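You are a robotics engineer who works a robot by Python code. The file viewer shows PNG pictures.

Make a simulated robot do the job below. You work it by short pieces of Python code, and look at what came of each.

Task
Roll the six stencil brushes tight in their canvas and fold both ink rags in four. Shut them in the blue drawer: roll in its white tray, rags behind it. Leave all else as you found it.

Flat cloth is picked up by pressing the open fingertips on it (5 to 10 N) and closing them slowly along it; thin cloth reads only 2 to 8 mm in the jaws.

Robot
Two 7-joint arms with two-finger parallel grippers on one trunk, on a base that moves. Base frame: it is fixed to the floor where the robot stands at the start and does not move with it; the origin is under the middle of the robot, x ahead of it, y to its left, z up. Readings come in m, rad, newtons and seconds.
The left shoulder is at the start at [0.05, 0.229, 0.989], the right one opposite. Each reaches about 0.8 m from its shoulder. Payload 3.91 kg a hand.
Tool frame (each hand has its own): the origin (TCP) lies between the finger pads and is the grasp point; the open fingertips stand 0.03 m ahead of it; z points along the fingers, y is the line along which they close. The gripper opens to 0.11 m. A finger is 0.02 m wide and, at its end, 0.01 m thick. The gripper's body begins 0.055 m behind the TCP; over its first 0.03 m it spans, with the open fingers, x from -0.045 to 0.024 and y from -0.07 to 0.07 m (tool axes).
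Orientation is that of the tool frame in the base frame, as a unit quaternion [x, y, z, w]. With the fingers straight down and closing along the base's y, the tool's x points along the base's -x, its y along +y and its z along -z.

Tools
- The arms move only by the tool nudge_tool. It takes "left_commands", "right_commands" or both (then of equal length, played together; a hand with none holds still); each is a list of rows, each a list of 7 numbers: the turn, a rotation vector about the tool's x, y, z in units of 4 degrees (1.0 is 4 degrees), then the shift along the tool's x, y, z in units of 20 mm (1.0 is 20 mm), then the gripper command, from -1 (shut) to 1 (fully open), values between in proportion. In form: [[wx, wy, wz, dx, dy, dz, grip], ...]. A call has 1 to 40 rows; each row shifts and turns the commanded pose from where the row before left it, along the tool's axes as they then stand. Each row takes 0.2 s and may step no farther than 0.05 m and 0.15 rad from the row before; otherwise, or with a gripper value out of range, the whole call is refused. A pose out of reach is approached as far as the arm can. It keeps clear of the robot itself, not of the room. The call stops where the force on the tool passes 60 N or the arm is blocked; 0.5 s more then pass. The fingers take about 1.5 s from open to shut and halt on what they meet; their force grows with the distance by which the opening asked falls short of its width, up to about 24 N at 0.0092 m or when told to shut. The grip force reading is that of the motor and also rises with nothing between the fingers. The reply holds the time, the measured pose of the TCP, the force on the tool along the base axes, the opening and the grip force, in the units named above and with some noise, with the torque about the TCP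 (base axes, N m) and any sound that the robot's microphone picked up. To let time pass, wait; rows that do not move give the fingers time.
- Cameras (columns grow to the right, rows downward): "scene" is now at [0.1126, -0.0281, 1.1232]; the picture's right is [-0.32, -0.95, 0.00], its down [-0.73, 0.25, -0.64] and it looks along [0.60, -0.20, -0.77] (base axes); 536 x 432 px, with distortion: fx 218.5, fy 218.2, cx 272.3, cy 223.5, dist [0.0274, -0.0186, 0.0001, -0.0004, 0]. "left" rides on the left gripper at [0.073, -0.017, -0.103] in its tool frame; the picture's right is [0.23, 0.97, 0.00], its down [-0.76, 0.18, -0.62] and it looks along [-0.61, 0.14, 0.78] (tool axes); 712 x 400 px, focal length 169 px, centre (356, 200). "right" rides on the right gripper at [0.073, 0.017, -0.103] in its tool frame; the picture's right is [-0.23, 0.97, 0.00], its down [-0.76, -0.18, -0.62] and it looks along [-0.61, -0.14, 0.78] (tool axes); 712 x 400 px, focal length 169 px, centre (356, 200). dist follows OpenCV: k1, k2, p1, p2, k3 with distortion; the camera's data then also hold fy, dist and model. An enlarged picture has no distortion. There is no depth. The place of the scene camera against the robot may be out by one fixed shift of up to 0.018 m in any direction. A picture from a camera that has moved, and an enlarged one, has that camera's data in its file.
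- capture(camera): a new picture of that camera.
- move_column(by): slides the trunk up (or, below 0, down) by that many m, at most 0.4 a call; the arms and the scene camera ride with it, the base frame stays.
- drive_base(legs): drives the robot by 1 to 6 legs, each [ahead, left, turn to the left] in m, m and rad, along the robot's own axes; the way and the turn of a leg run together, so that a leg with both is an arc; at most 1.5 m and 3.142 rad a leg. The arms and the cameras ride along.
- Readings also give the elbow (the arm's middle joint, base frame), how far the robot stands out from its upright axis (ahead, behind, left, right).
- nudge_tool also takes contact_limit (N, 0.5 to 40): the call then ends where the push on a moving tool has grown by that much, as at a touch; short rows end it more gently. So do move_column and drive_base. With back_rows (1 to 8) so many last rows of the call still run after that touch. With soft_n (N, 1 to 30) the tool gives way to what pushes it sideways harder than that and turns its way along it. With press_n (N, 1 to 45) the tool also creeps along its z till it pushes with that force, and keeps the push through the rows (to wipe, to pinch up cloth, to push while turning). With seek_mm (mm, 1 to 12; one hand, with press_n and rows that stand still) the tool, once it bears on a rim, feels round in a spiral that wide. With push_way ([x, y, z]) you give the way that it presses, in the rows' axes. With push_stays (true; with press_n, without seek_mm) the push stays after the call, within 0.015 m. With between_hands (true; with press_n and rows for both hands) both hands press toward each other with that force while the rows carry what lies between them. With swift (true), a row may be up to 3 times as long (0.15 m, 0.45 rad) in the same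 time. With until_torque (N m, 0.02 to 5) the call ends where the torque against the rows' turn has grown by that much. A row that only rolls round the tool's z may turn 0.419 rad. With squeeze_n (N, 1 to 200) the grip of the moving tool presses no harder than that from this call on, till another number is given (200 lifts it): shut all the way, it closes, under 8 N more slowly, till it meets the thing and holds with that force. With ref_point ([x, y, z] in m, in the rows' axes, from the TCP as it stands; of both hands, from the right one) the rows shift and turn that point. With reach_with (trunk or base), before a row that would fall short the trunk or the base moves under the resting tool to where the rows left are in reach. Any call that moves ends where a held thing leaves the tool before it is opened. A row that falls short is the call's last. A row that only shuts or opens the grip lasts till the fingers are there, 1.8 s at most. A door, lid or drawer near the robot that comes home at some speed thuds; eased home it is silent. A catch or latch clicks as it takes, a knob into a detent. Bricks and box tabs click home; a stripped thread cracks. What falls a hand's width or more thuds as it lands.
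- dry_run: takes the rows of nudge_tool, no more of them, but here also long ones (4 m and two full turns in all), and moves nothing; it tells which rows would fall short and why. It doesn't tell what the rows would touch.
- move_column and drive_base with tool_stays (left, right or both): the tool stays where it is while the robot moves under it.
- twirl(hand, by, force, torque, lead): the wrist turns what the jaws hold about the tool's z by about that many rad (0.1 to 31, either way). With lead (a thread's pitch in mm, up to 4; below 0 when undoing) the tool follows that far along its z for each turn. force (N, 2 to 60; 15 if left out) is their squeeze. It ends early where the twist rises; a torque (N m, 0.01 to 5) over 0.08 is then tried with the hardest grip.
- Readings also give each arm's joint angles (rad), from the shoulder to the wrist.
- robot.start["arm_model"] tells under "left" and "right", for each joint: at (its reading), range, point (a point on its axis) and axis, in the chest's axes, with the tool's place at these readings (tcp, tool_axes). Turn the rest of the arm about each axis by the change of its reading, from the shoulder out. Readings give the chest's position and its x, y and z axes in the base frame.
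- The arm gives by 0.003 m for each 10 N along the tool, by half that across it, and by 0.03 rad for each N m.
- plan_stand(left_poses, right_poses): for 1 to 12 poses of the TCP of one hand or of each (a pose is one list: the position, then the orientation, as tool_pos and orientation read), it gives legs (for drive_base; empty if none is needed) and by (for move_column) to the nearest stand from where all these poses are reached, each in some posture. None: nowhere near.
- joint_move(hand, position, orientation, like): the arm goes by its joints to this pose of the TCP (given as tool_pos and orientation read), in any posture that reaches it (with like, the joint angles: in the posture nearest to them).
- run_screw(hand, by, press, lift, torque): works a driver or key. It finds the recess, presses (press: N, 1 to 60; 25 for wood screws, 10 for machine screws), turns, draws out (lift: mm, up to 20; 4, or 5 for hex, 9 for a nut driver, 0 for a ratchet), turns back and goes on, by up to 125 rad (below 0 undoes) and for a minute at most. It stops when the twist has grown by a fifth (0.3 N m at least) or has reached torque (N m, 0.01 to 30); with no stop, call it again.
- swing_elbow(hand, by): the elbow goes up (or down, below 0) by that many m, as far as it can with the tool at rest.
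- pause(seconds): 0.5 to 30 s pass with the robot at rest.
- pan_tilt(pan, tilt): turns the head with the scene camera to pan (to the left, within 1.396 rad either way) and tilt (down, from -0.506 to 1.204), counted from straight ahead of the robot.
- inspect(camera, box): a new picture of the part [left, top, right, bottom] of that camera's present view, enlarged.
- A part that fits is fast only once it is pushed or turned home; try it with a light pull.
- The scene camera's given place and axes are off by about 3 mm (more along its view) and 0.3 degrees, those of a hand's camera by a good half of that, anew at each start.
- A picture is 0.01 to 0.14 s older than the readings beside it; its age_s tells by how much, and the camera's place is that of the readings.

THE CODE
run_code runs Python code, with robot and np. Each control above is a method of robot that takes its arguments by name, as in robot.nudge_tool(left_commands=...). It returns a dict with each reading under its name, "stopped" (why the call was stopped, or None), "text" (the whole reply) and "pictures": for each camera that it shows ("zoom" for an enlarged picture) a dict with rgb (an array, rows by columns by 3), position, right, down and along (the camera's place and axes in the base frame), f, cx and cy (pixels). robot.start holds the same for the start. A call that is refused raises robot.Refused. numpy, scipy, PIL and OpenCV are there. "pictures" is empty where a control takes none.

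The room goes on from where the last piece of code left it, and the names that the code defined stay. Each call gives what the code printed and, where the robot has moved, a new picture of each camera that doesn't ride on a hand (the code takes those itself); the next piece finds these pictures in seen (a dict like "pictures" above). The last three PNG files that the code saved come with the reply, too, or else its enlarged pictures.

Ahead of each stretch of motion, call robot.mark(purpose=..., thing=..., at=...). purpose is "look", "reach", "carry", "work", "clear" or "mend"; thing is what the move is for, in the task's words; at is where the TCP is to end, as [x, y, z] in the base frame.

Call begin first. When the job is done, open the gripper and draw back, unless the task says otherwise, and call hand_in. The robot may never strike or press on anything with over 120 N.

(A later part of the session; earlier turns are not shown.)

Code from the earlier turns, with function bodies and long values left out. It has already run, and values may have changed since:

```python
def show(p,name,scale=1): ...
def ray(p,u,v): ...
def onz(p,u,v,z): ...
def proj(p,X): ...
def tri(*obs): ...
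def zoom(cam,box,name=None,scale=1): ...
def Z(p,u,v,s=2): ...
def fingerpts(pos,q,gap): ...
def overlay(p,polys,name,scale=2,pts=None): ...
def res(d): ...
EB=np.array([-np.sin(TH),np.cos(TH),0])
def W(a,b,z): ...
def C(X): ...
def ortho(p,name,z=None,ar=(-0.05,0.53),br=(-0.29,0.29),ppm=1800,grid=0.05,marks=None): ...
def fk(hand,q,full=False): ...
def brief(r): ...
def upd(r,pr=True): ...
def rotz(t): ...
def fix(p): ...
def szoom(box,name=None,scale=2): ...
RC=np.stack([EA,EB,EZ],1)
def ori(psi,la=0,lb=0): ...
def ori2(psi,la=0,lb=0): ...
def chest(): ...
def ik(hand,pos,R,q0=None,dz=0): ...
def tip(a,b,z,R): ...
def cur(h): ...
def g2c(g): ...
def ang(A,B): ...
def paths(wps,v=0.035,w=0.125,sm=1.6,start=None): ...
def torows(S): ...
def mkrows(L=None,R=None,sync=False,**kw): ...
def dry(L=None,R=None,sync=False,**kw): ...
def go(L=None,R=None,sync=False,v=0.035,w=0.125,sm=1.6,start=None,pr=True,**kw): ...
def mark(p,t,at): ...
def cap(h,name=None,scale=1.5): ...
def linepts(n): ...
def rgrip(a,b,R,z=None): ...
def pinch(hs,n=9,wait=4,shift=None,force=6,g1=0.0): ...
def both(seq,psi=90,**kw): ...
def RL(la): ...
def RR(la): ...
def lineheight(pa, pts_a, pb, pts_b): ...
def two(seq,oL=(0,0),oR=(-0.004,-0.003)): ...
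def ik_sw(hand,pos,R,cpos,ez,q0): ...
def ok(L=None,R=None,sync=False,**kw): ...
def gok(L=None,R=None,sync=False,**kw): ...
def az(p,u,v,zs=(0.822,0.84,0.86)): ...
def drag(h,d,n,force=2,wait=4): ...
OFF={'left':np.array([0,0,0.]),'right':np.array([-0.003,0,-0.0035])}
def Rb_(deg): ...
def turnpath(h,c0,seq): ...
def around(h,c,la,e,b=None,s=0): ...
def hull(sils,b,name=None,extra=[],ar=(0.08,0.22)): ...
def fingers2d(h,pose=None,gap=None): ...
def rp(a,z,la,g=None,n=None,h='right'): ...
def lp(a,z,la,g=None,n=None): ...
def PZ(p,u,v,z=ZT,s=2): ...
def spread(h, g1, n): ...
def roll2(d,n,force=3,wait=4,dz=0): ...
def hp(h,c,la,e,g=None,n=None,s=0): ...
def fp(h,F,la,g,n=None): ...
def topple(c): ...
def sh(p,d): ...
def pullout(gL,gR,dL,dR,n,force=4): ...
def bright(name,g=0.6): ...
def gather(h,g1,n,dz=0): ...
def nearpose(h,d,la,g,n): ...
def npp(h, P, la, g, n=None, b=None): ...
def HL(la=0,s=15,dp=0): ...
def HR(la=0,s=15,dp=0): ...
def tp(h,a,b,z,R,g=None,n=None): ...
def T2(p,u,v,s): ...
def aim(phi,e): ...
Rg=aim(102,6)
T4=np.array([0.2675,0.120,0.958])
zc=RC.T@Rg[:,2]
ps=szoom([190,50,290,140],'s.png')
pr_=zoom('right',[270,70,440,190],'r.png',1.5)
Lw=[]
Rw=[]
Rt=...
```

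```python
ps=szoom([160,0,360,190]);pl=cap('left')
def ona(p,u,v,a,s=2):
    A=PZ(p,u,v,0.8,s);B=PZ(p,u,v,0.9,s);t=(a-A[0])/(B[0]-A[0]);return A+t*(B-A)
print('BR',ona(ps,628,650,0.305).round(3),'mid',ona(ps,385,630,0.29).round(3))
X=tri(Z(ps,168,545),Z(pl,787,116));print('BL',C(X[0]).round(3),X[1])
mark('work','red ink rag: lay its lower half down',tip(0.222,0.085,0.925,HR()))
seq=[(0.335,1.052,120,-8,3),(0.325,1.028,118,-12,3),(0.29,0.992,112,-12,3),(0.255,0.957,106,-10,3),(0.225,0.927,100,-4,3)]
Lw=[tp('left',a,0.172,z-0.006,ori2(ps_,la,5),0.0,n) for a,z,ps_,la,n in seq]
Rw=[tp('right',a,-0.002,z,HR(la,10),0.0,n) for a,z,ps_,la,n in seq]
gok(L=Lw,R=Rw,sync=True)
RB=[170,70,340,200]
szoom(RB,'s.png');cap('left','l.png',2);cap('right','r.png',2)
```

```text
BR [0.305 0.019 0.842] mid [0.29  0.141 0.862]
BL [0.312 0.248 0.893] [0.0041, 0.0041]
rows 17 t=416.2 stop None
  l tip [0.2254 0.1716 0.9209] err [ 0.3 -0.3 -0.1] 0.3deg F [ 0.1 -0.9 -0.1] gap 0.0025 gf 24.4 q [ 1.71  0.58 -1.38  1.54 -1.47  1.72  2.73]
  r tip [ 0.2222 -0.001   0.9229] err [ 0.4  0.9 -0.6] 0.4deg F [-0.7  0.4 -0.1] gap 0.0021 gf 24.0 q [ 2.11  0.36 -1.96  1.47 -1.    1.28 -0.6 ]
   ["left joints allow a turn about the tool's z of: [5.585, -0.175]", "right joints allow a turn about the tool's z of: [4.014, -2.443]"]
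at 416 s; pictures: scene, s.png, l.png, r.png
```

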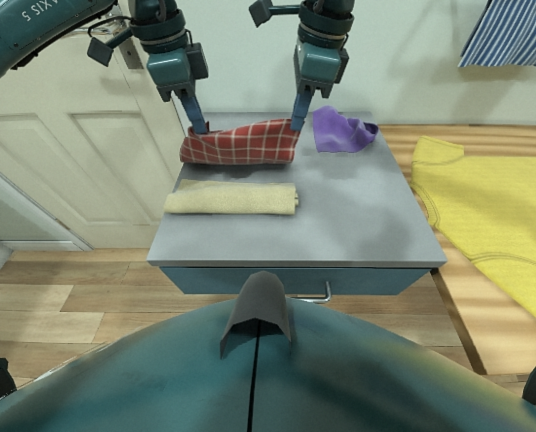

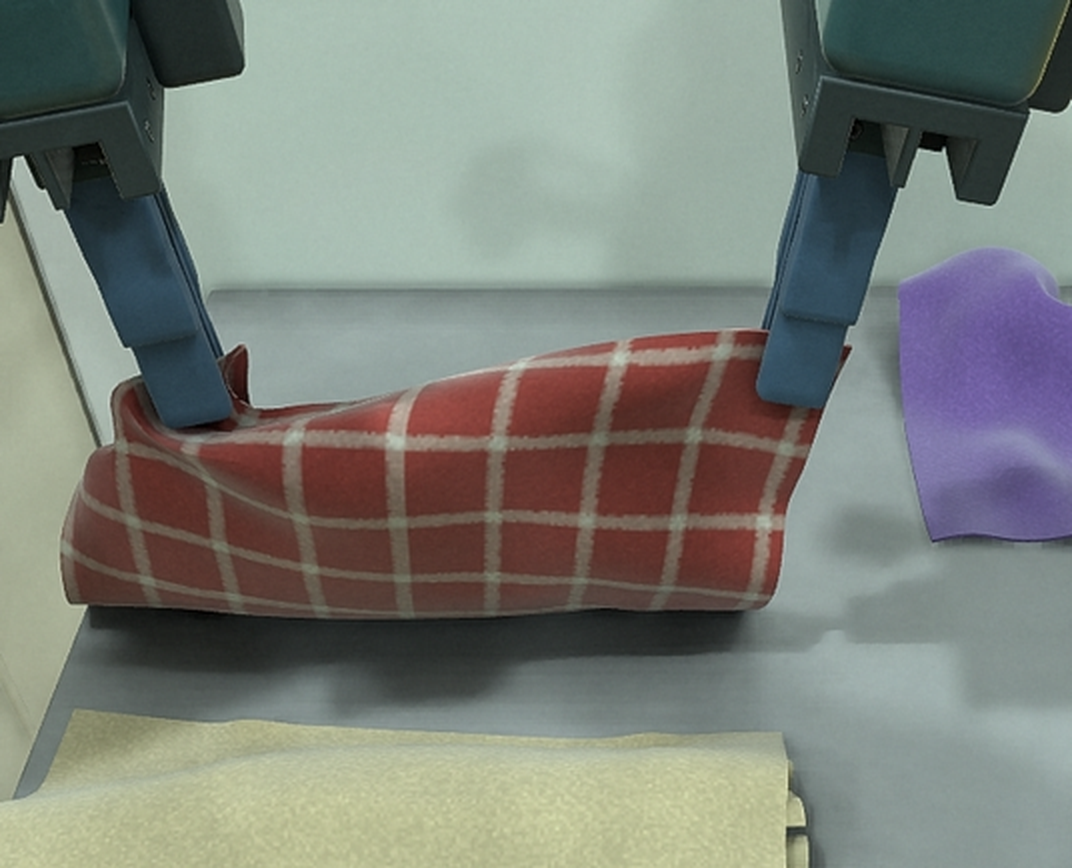

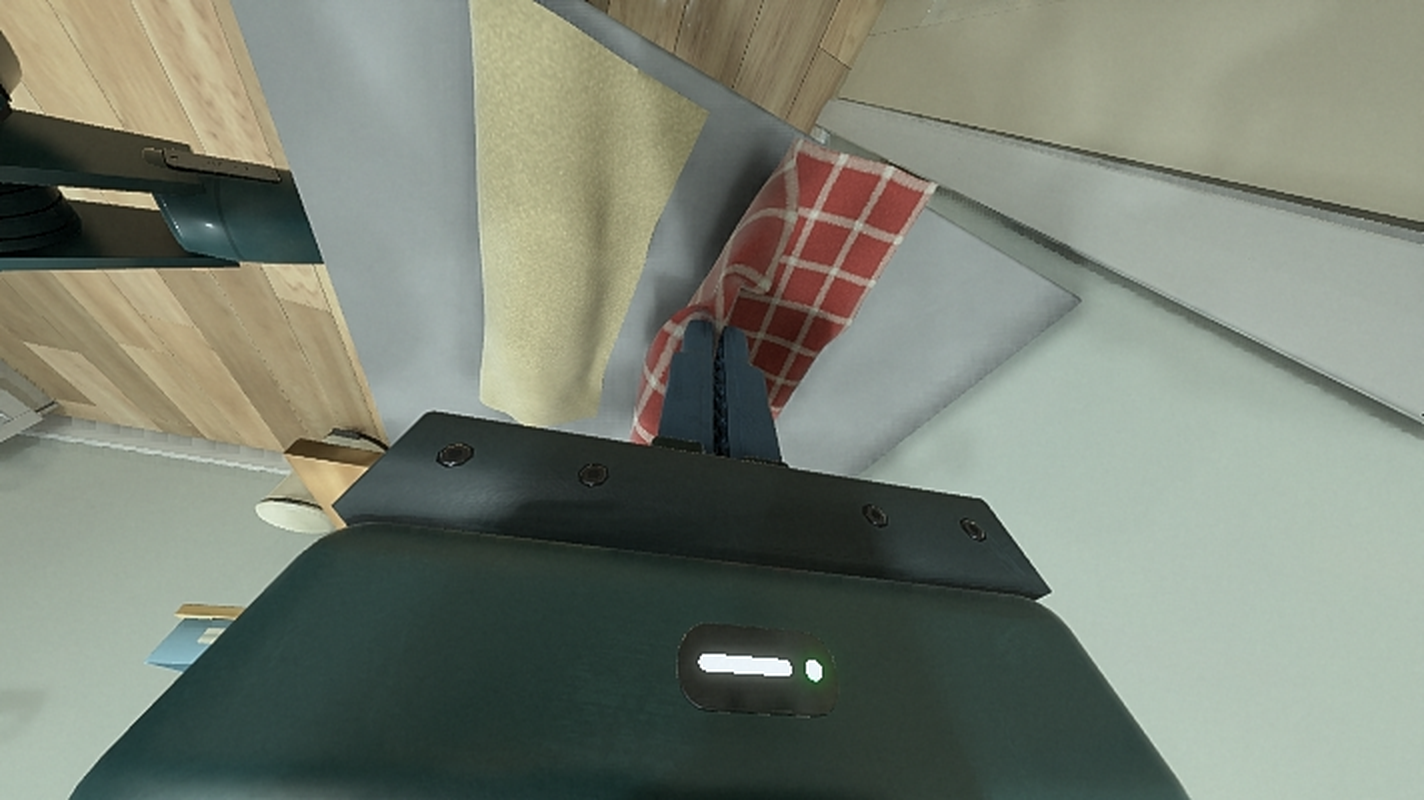

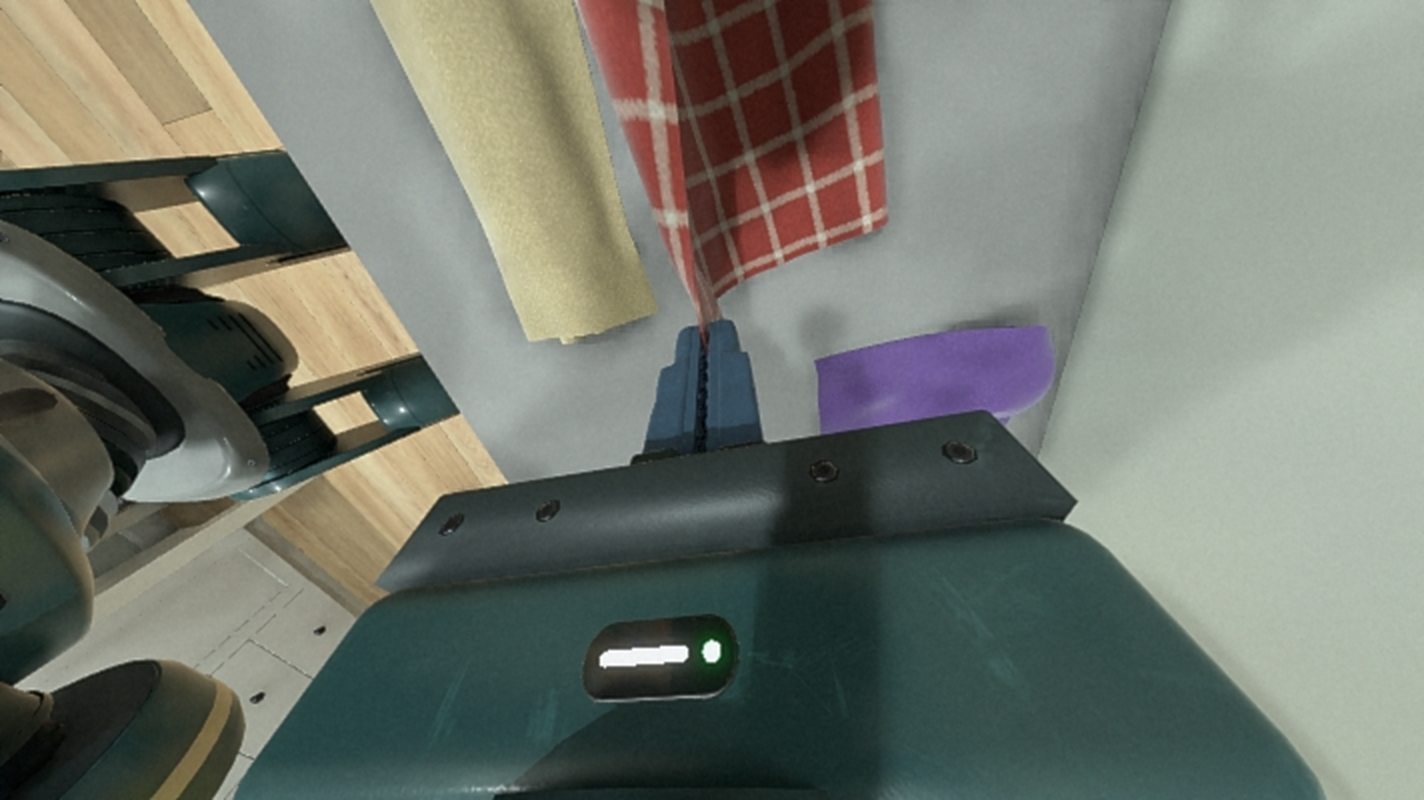

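```python
pl=cap('left');pr_=cap('right');ps=szoom(RB)
cR=PZ(pr_,887,222,0.8205);cL=PZ(pl,938,184,0.824)
print(cR.round(3),cL.round(3),[PZ(pr_,*uv,0.8205).round(3).tolist() for uv in [(876,60),(745,275)]],[PZ(pl,*uv,0.824).round(3).tolist() for uv in [(850,320),(850,152)]])
print('front',PZ(ps,760,606,0.832).round(3),PZ(ps,70,603,0.832).round(3))
```

```text
[0.346 0.021 0.82 ] [0.331 0.26  0.824] [[0.339, 0.102, 0.82], [0.25, 0.01, 0.82]] [[0.342, 0.168, 0.824], [0.274, 0.252, 0.824]]
front [ 0.241 -0.003  0.832] [0.242 0.242 0.832]
at 416 s; pictures: 586_zoom.png
```

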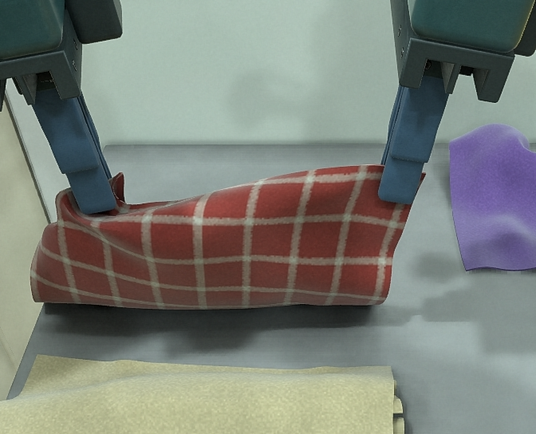

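```python
seqR=[(0.255,0.008,0.924,0),(0.292,0.019,0.905,2),(0.319,0.029,0.874,4),(0.331,0.034,0.842,5)]
seqL=[(0.252,0.183,0.918,105,-2),(0.285,0.195,0.899,112,0),(0.309,0.206,0.870,119,0),(0.320,0.212,0.840,124,0)]
mark('work','red ink rag: fold it in half',tip(0.325,0.12,0.84,HR()))
gok(L=[tp('left',a,b,z,ori2(p_,la,3),0.0,3) for a,b,z,p_,la in seqL],R=[tp('right',a,b,z,HR(la,10),0.0,3) for a,b,z,la in seqR],sync=True)
szoom(RB,'s.png');cap('left','l.png',2);cap('right','r.png',2)
```

```text
rows 14 t=419.5 stop None
  l tip [0.3204 0.2118 0.8397] err [ 0.4 -0.4 -0.3] 0.4deg F [ 0.4 -2.2  0.3] gap 0.0025 gf 23.7 q [ 1.61  0.4  -1.48  0.99 -1.56  1.65  2.75]
  r tip [0.328  0.0339 0.8389] err [-0.3 -0.2  0.4] 0.5deg F [-1.2  2.   0.2] gap 0.0019 gf 23.5 q [ 1.72 -0.13 -1.97  0.39 -0.94  1.54 -1.08]
   ["left joints allow a turn about the tool's z of: [5.76, -0.175]", "right joints allow a turn about the tool's z of: [4.189, -1.92]"]
at 420 s; pictures: scene, s.png, l.png, r.png
```

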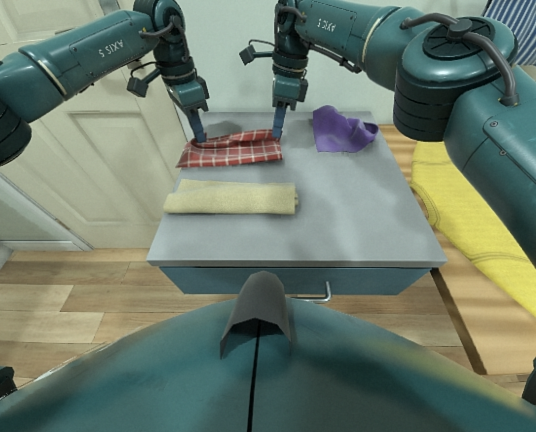

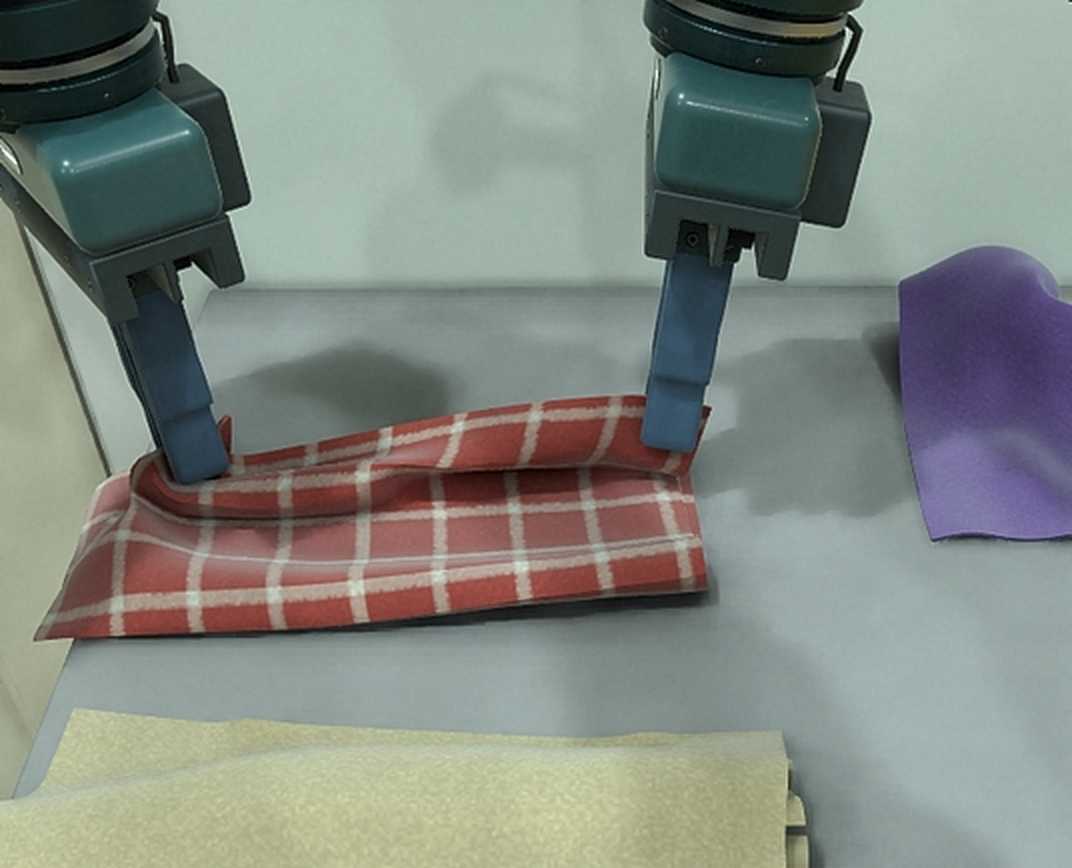

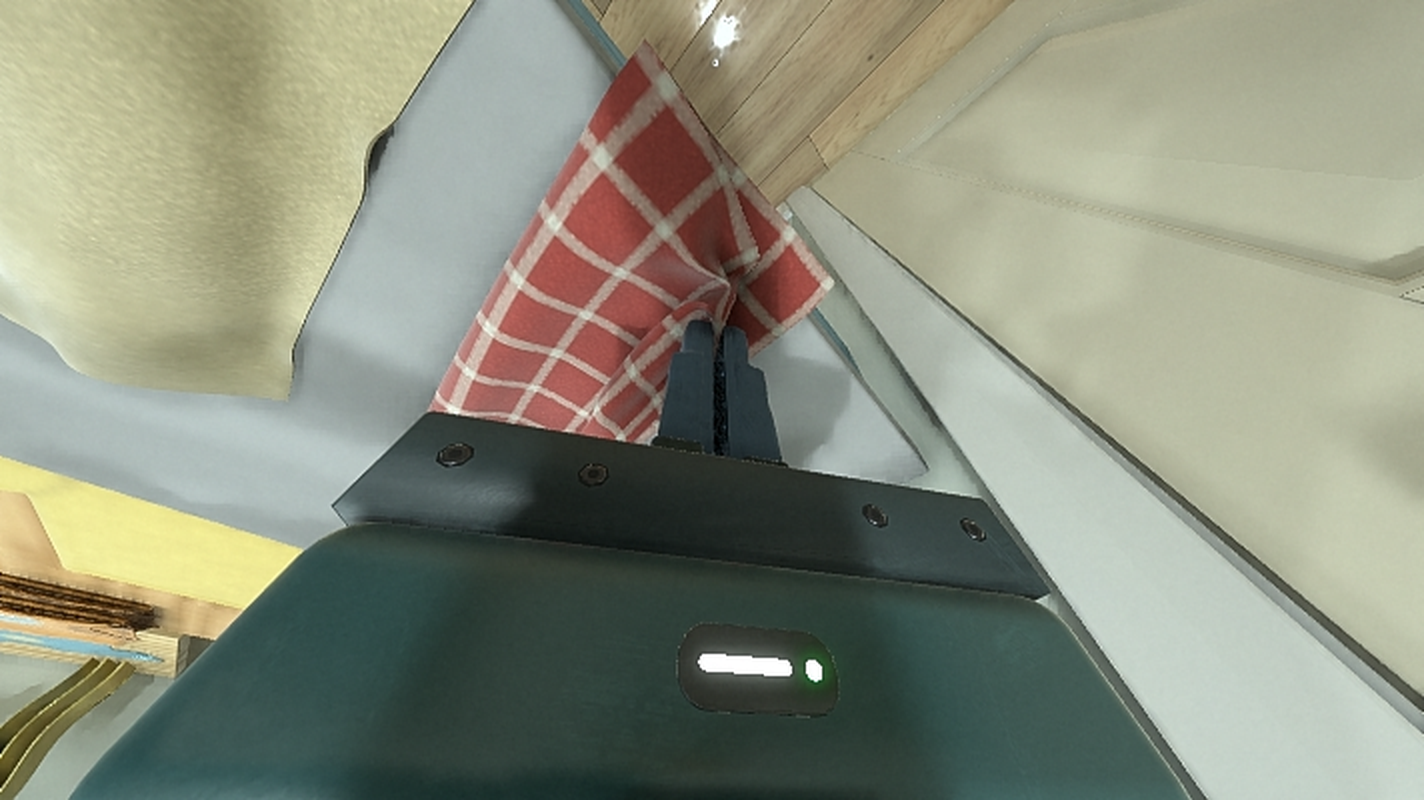

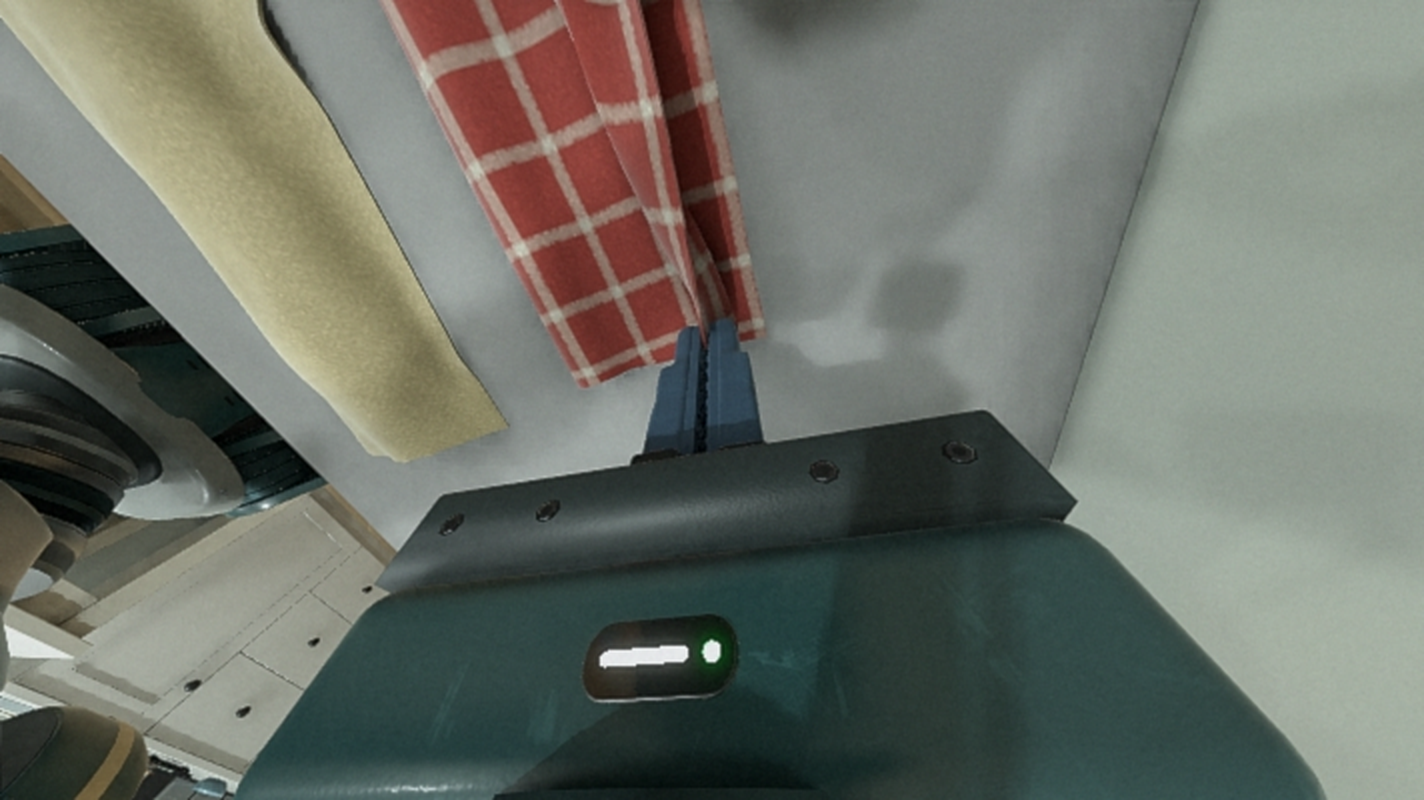

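```python
mark('clear','red ink rag: let go',tip(0.30,0.12,0.93,HR()))
Lw=[tp('left',0.322,0.212,0.840,ori2(124,0,3),0.022,3),tp('left',0.335,0.222,0.850,ori2(124,-3,3),0.035,3),tp('left',0.32,0.23,0.91,ori2(118,-5,3),0.04,3)]
Rw=[tp('right',0.338,0.034,0.842,HR(1,10),0.022,3),tp('right',0.362,0.034,0.846,HR(-8,10),0.035,3),tp('right',0.34,0.0,0.91,HR(-10,10),0.04,3)]
gok(L=Lw,R=Rw,sync=True)
szoom(RB,'s.png');cap('left','l.png',2);cap('right','r.png',2)
```

```text
rows 11 t=422.1 stop None
  l tip [0.3195 0.2308 0.9101] err [-0.4  0.8  0.2] 0.3deg F [-0.2 -0.4 -0.1] gap 0.0384 gf 0.0 q [ 1.72  0.47 -1.44  1.06 -1.55  1.7   2.66]
  r tip [ 0.3371 -0.0001  0.9066] err [ 0.2 -0.2  0.1] 0.5deg F [-0.8 -0.   0.1] gap 0.0382 gf 0.1 q [ 1.96  0.15 -2.01  0.94 -1.01  1.28 -0.89]
   ["left joints allow a turn about the tool's z of: [5.585, -0.349]", "right joints allow a turn about the tool's z of: [4.014, -2.094]"]
at 422 s; pictures: scene, s.png, l.png, r.png
```

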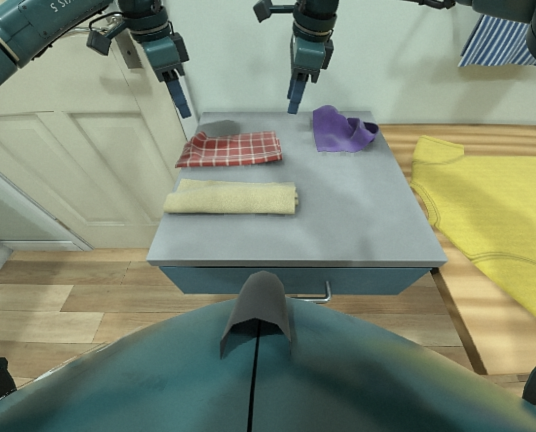

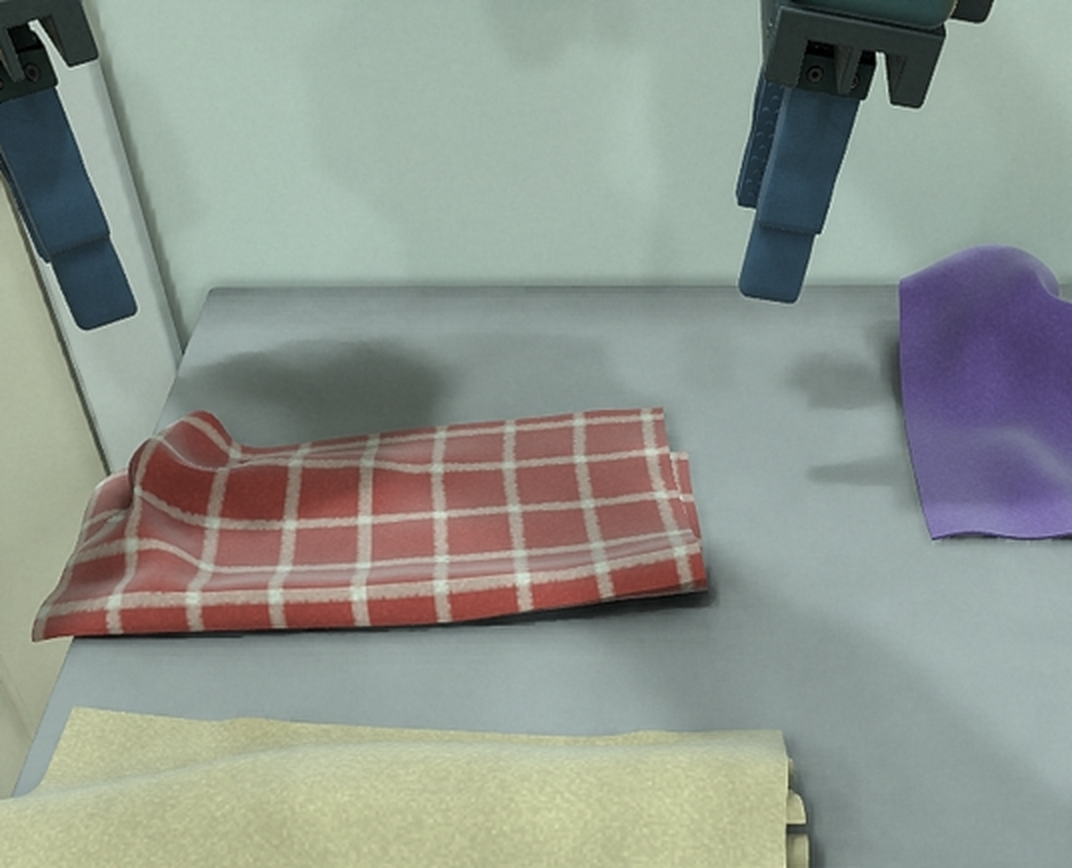

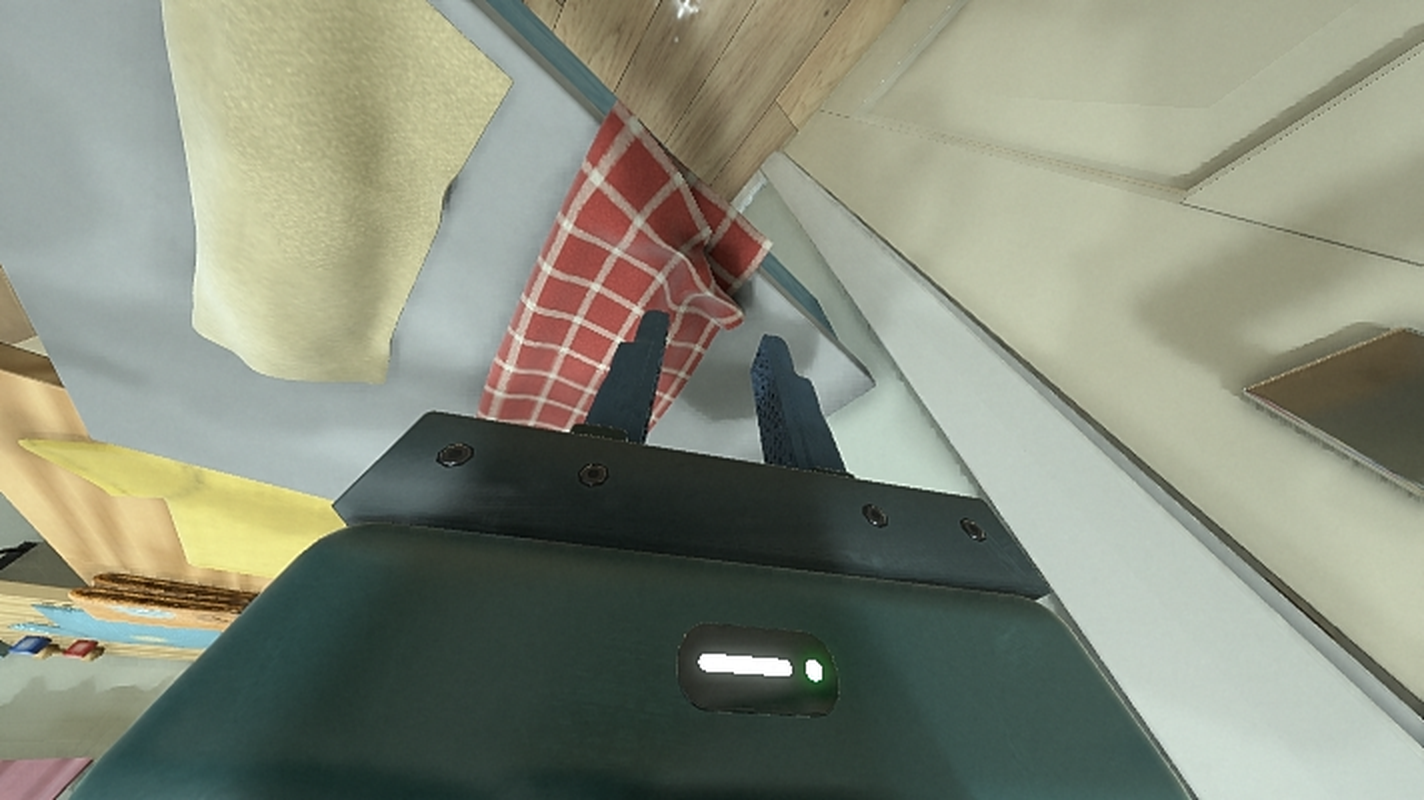

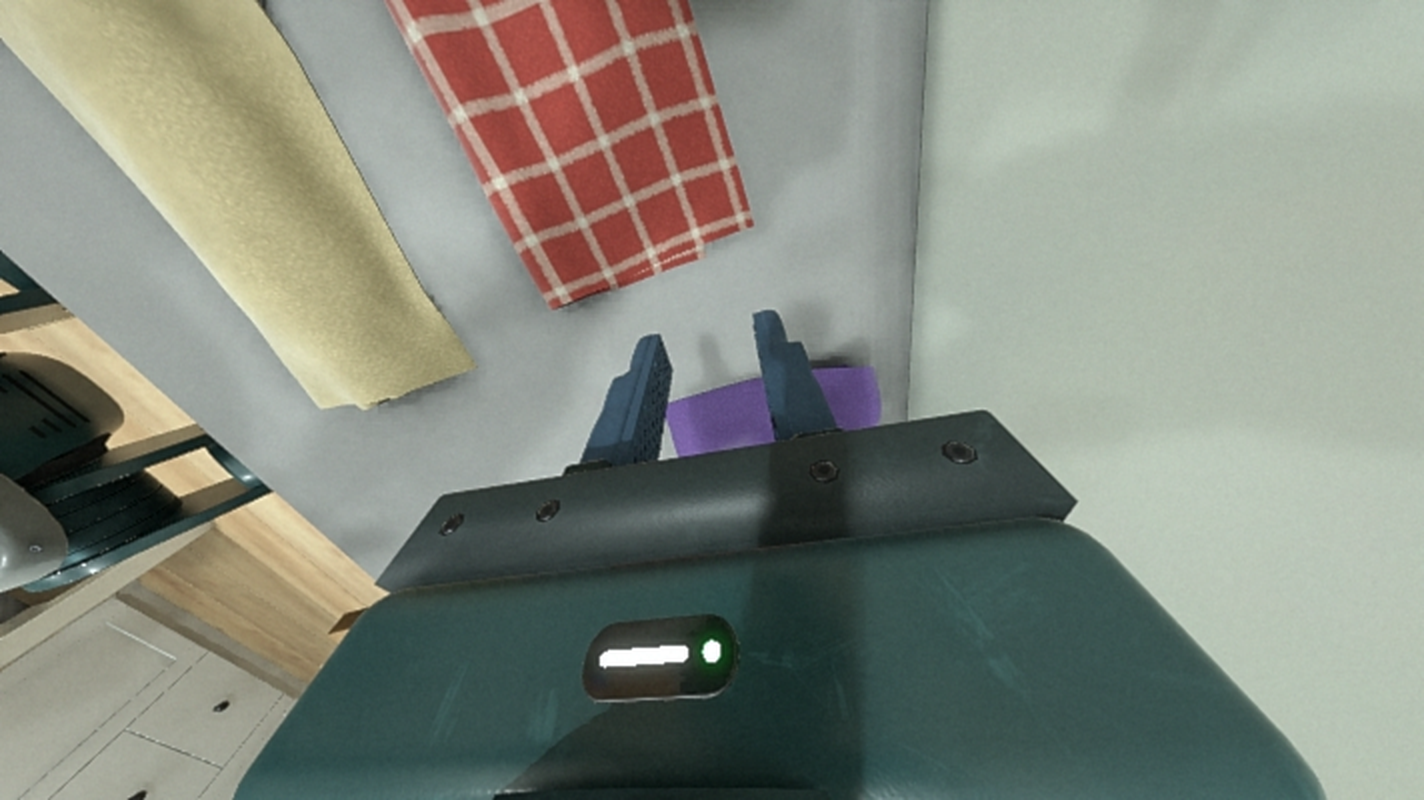

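```python
ps=szoom(RB)
ortho(ps,'o.png',z=0.826,ar=(0.17,0.42),br=(-0.05,0.30),ppm=3200)
pl=zoom('left',[300,80,400,180],'l.png',1.5)
p2=szoom([180,118,230,163],'z.png')
```

```text
at 422 s; pictures: o.png, l.png, z.png
```

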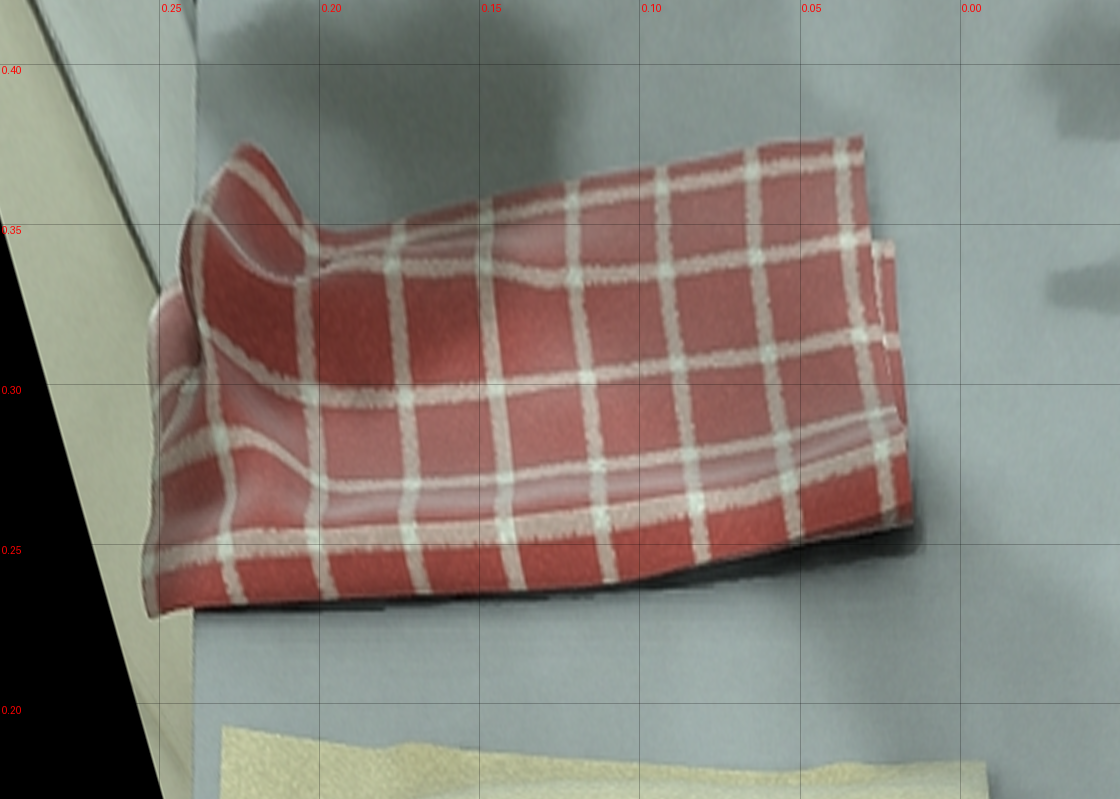

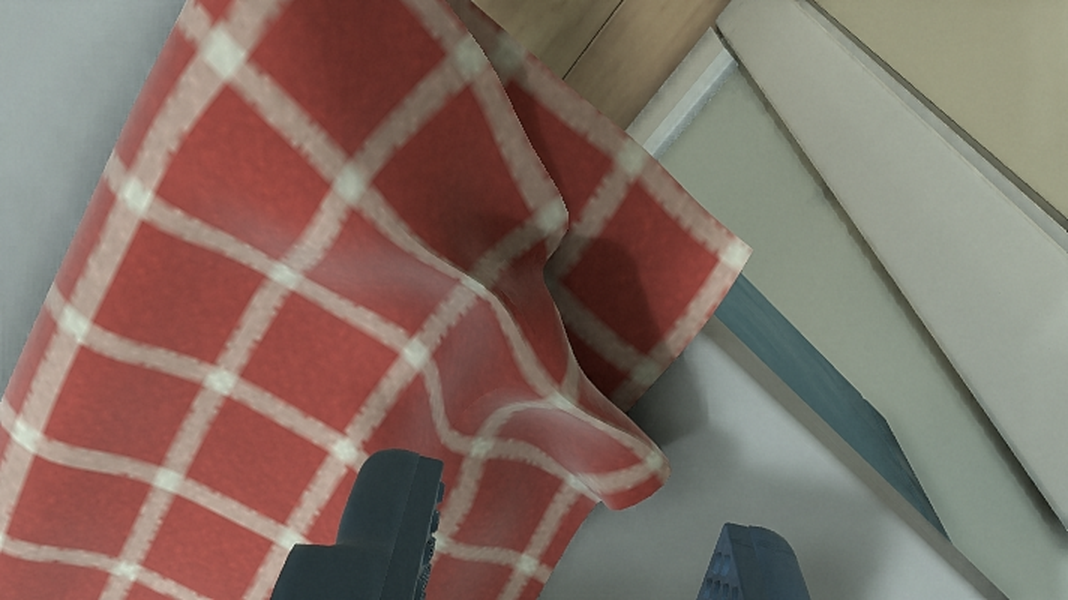

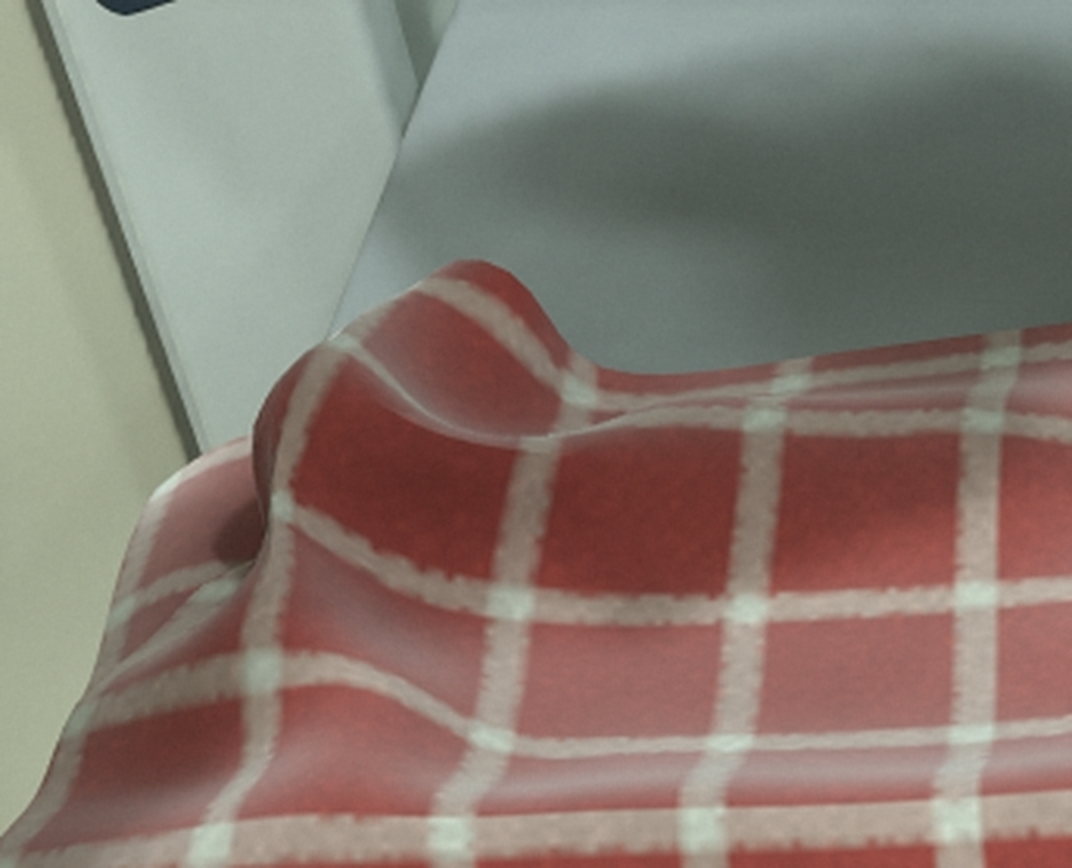

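```python
def sp(h,a,P,lb,g,n=None,psi=0,la=0,side=1):
    # pose by the tip edge of the outer (lower) pad; P=(b,z); side=+1: that finger is on the left
    R=ori2(psi,la,lb);y=R[:,1]*np.sign(R[:,1]@EB)*(-side)
    o=OFF[h]
    T=W(a+o[0],P[0]+o[1],P[1]+o[2])+y*g/2
    w=(T-R[:,2]*0.03,R,g)
    return w+(n,) if n else w
for P,lb in [((0.275,0.802),48),((0.13,0.92),10),((0.045,0.84),-10),((0.045,0.84),-25)]:
    o=ik('left',*sp('left',0.285,P,lb,0.02)[:2]);print(P,lb,o[0].round(2),round(float(o[1]),4))
mark('work','red ink rag: level the top layer',tip(0.345,0.065,0.826,HR(-10,3)))
gok(R=[tp('right',0.366,0.065,0.85,HR(-10,3),0.004,5),tp('right',0.366,0.070,0.829,HR(-10,3),0.001,3)])
drag('right',[-0.022,-0.006,0],7,2,3)
szoom(RB,'s.png');cap('right','r.png',2)
```

```text
(0.275, 0.802) 48 [ 1.14  0.75 -0.93  1.07 -1.19  1.52  0.22] 0.0
(0.13, 0.92) 10 [ 1.68  0.31 -1.34  1.09 -1.47  1.73  0.81] 0.0
(0.045, 0.84) -10 [ 1.65 -0.14 -1.58  0.71 -1.62  1.75  0.83] 0.0
(0.045, 0.84) -25 [ 1.61 -0.38 -1.57  0.37 -1.88  1.87  0.69] 0.0011
rows 10 t=424.5 stop None
  r tip [0.3627 0.0702 0.8256] err [-0.4  0.2  0.1] 0.4deg F [-0.7 -0.2  0.2] gap 0.0000 gf 17.8 q [ 1.7  -0.27 -2.07  0.34 -1.08  1.35 -1.01]
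   ["right joints allow a turn about the tool's z of: [4.014, -1.92]"]
None tip [0.3413 0.0637 0.8201] F [-0.1 -0.5  2.3]
at 427 s; pictures: scene, s.png, r.png
```

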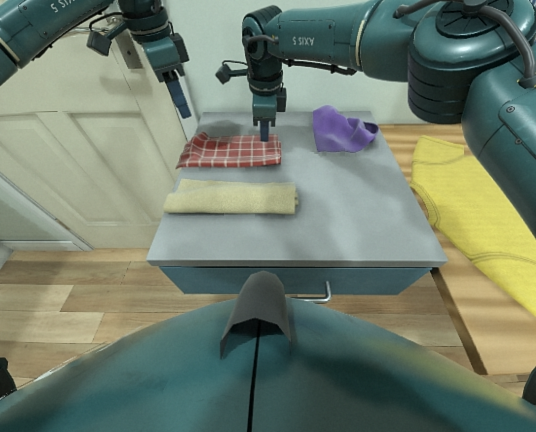

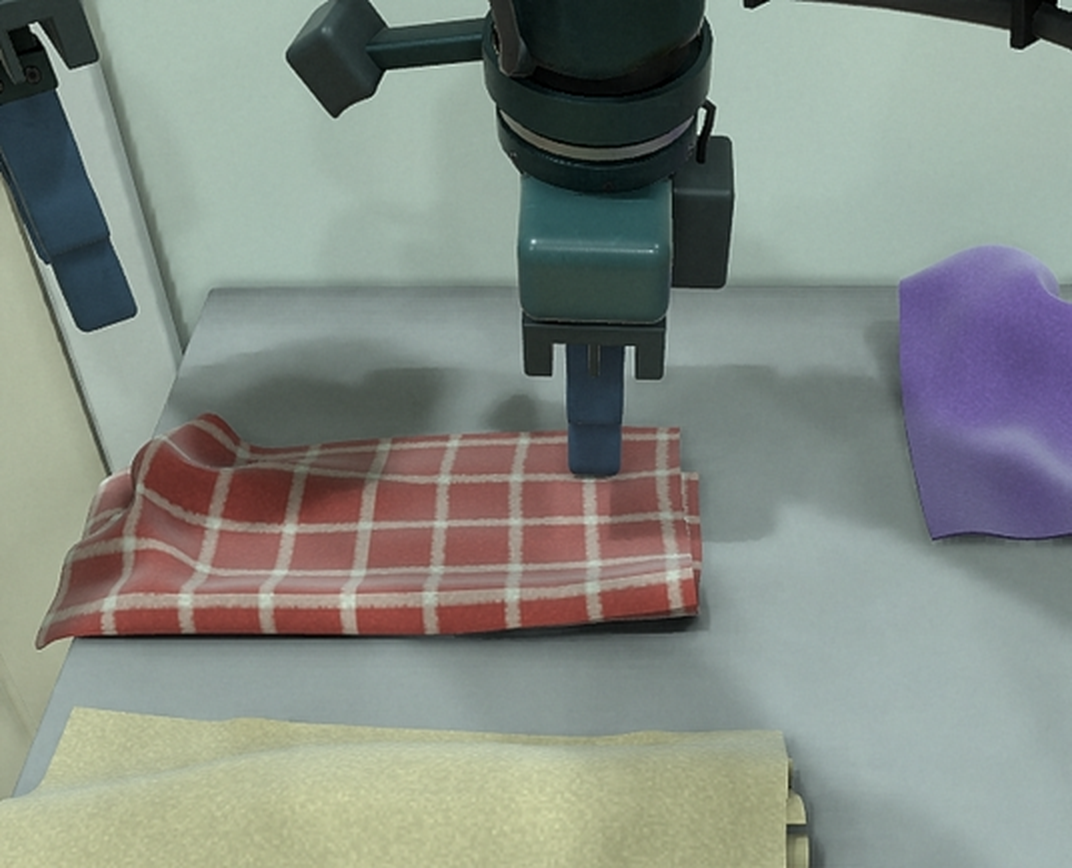

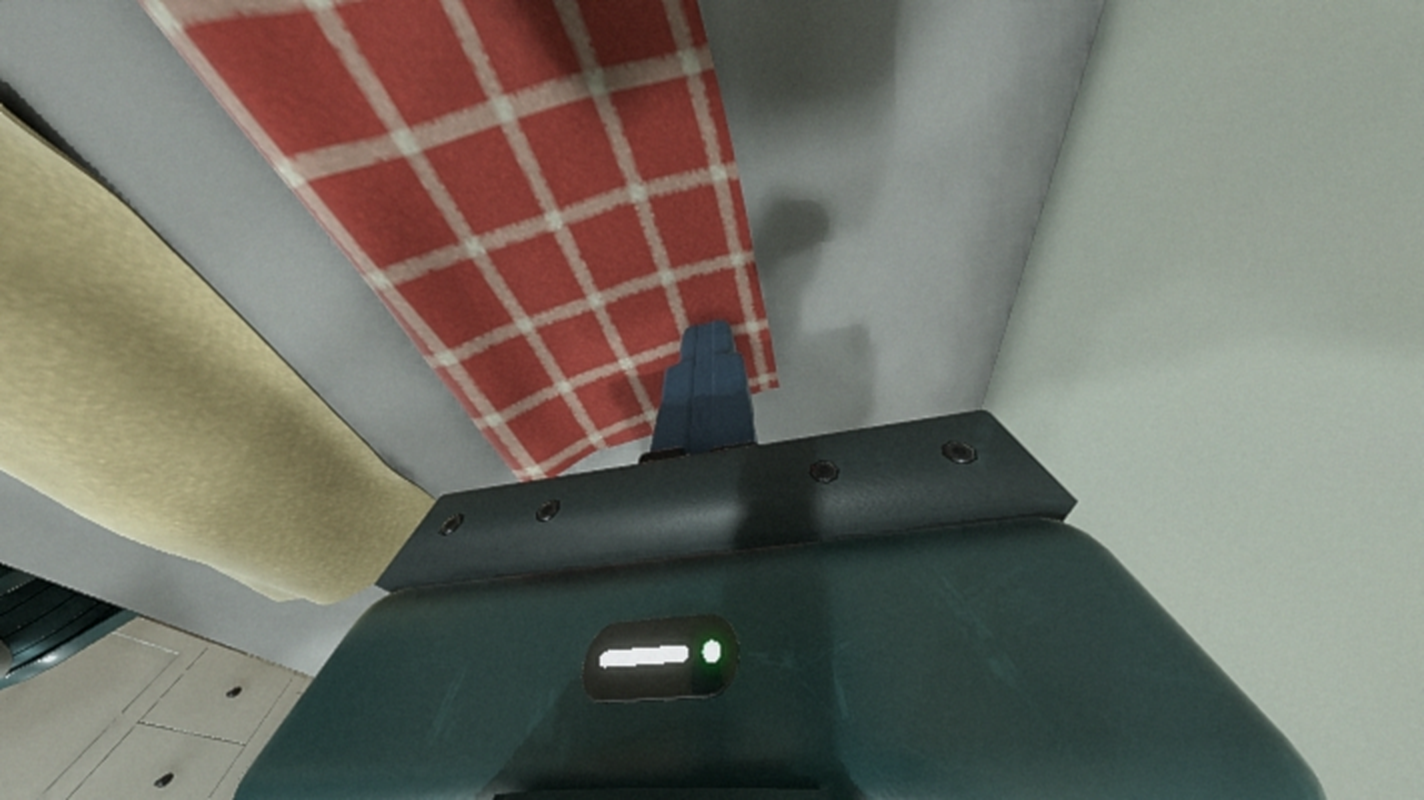

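```python
ps=szoom([255,122,295,172],'z.png')
ortho(ps,'o.png',z=0.824,ar=(0.25,0.39),br=(-0.02,0.10),ppm=6000,grid=0.01)
print(C(cur('right')[0]+cur('right')[1][:,2]*0.03))
```

```text
[0.3413 0.0637 0.8201]
at 427 s; pictures: z.png, o.png
```

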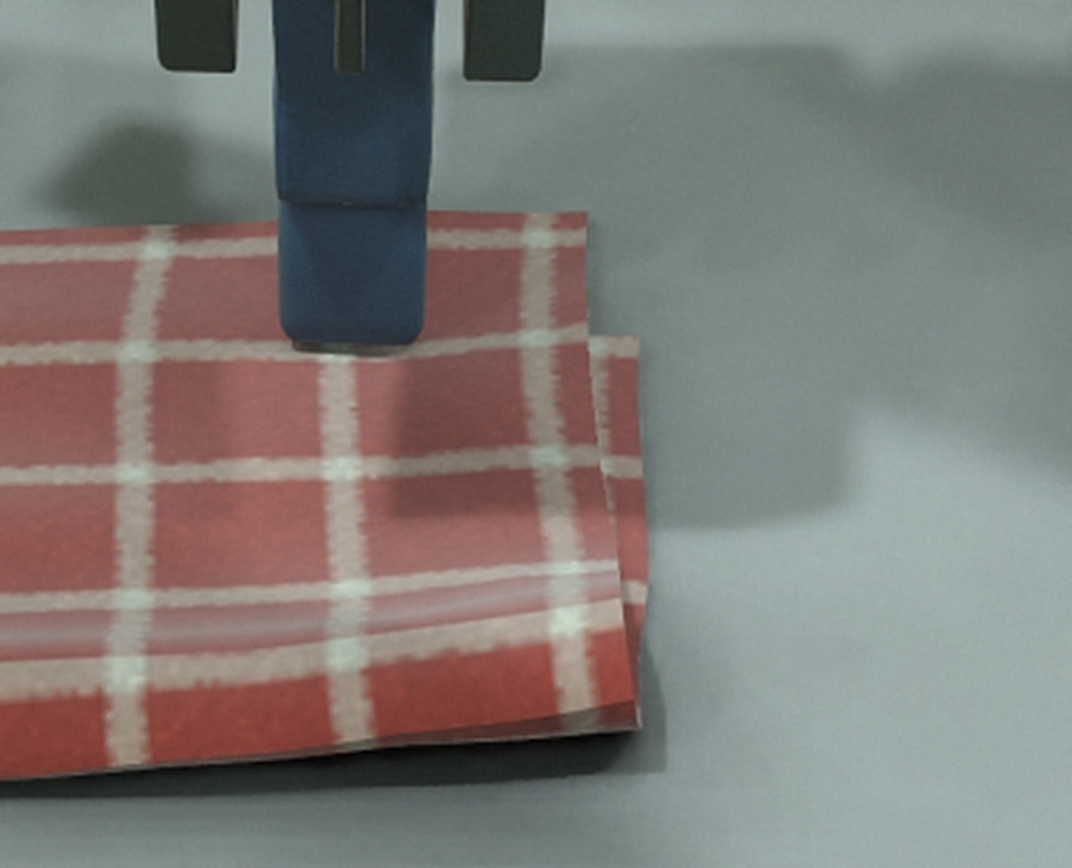

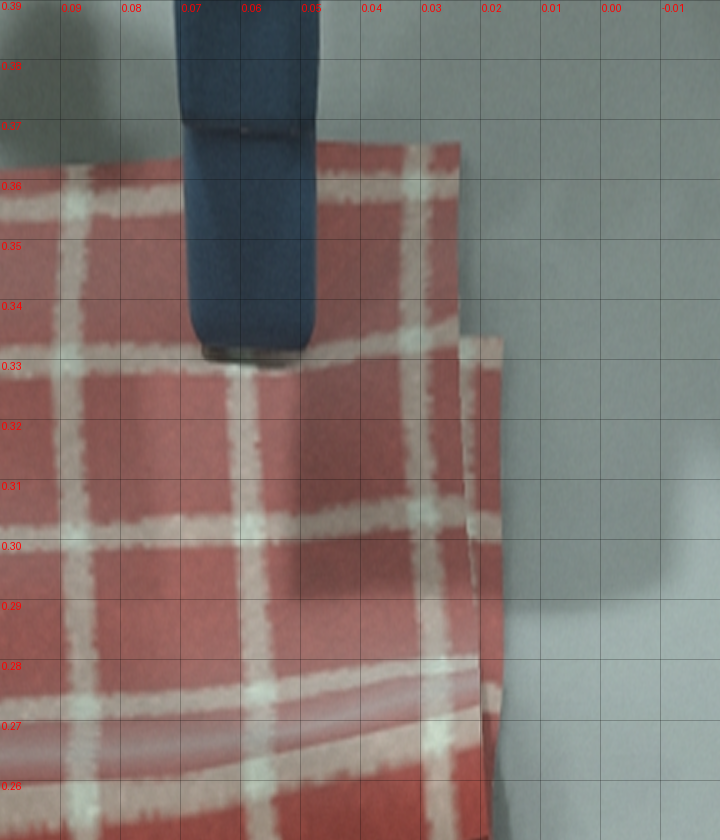

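```python
mark('mend','red ink rag: level the top layer',tip(0.345,0.06,0.826,HR(-10,3)))
Rr_=HR(-10,3)
def told(a,b,z,R,g=None,n=None):
    w=(tip(a,b,z,R),R,g);return w+(n,) if n else w
gok(R=[told(0.343,0.063,0.828,Rr_,0.001,2),told(0.367,0.062,0.828,Rr_,0.001,3),told(0.3685,0.062,0.8215,Rr_,0.001,2)])
drag('right',[-0.023,-0.005,0],8,2.5,5)
ps=szoom(RB,'s.png')
ortho(ps,'o.png',z=0.826,ar=(0.17,0.42),br=(-0.05,0.30),ppm=3200)
```

```text
rows 9 t=429.3 stop None
  r tip [0.3688 0.0623 0.8211] err [ 0.3  0.3 -0.4] 0.3deg F [-0.6 -0.2  0.3] gap 0.0000 gf 18.2 q [ 1.67 -0.3  -2.06  0.25 -1.09  1.36 -1.05]
   ["right joints allow a turn about the tool's z of: [4.014, -1.92]"]
None tip [0.3455 0.0577 0.8195] F [-0.2  0.   2.3]
at 432 s; pictures: scene, s.png, o.png
```

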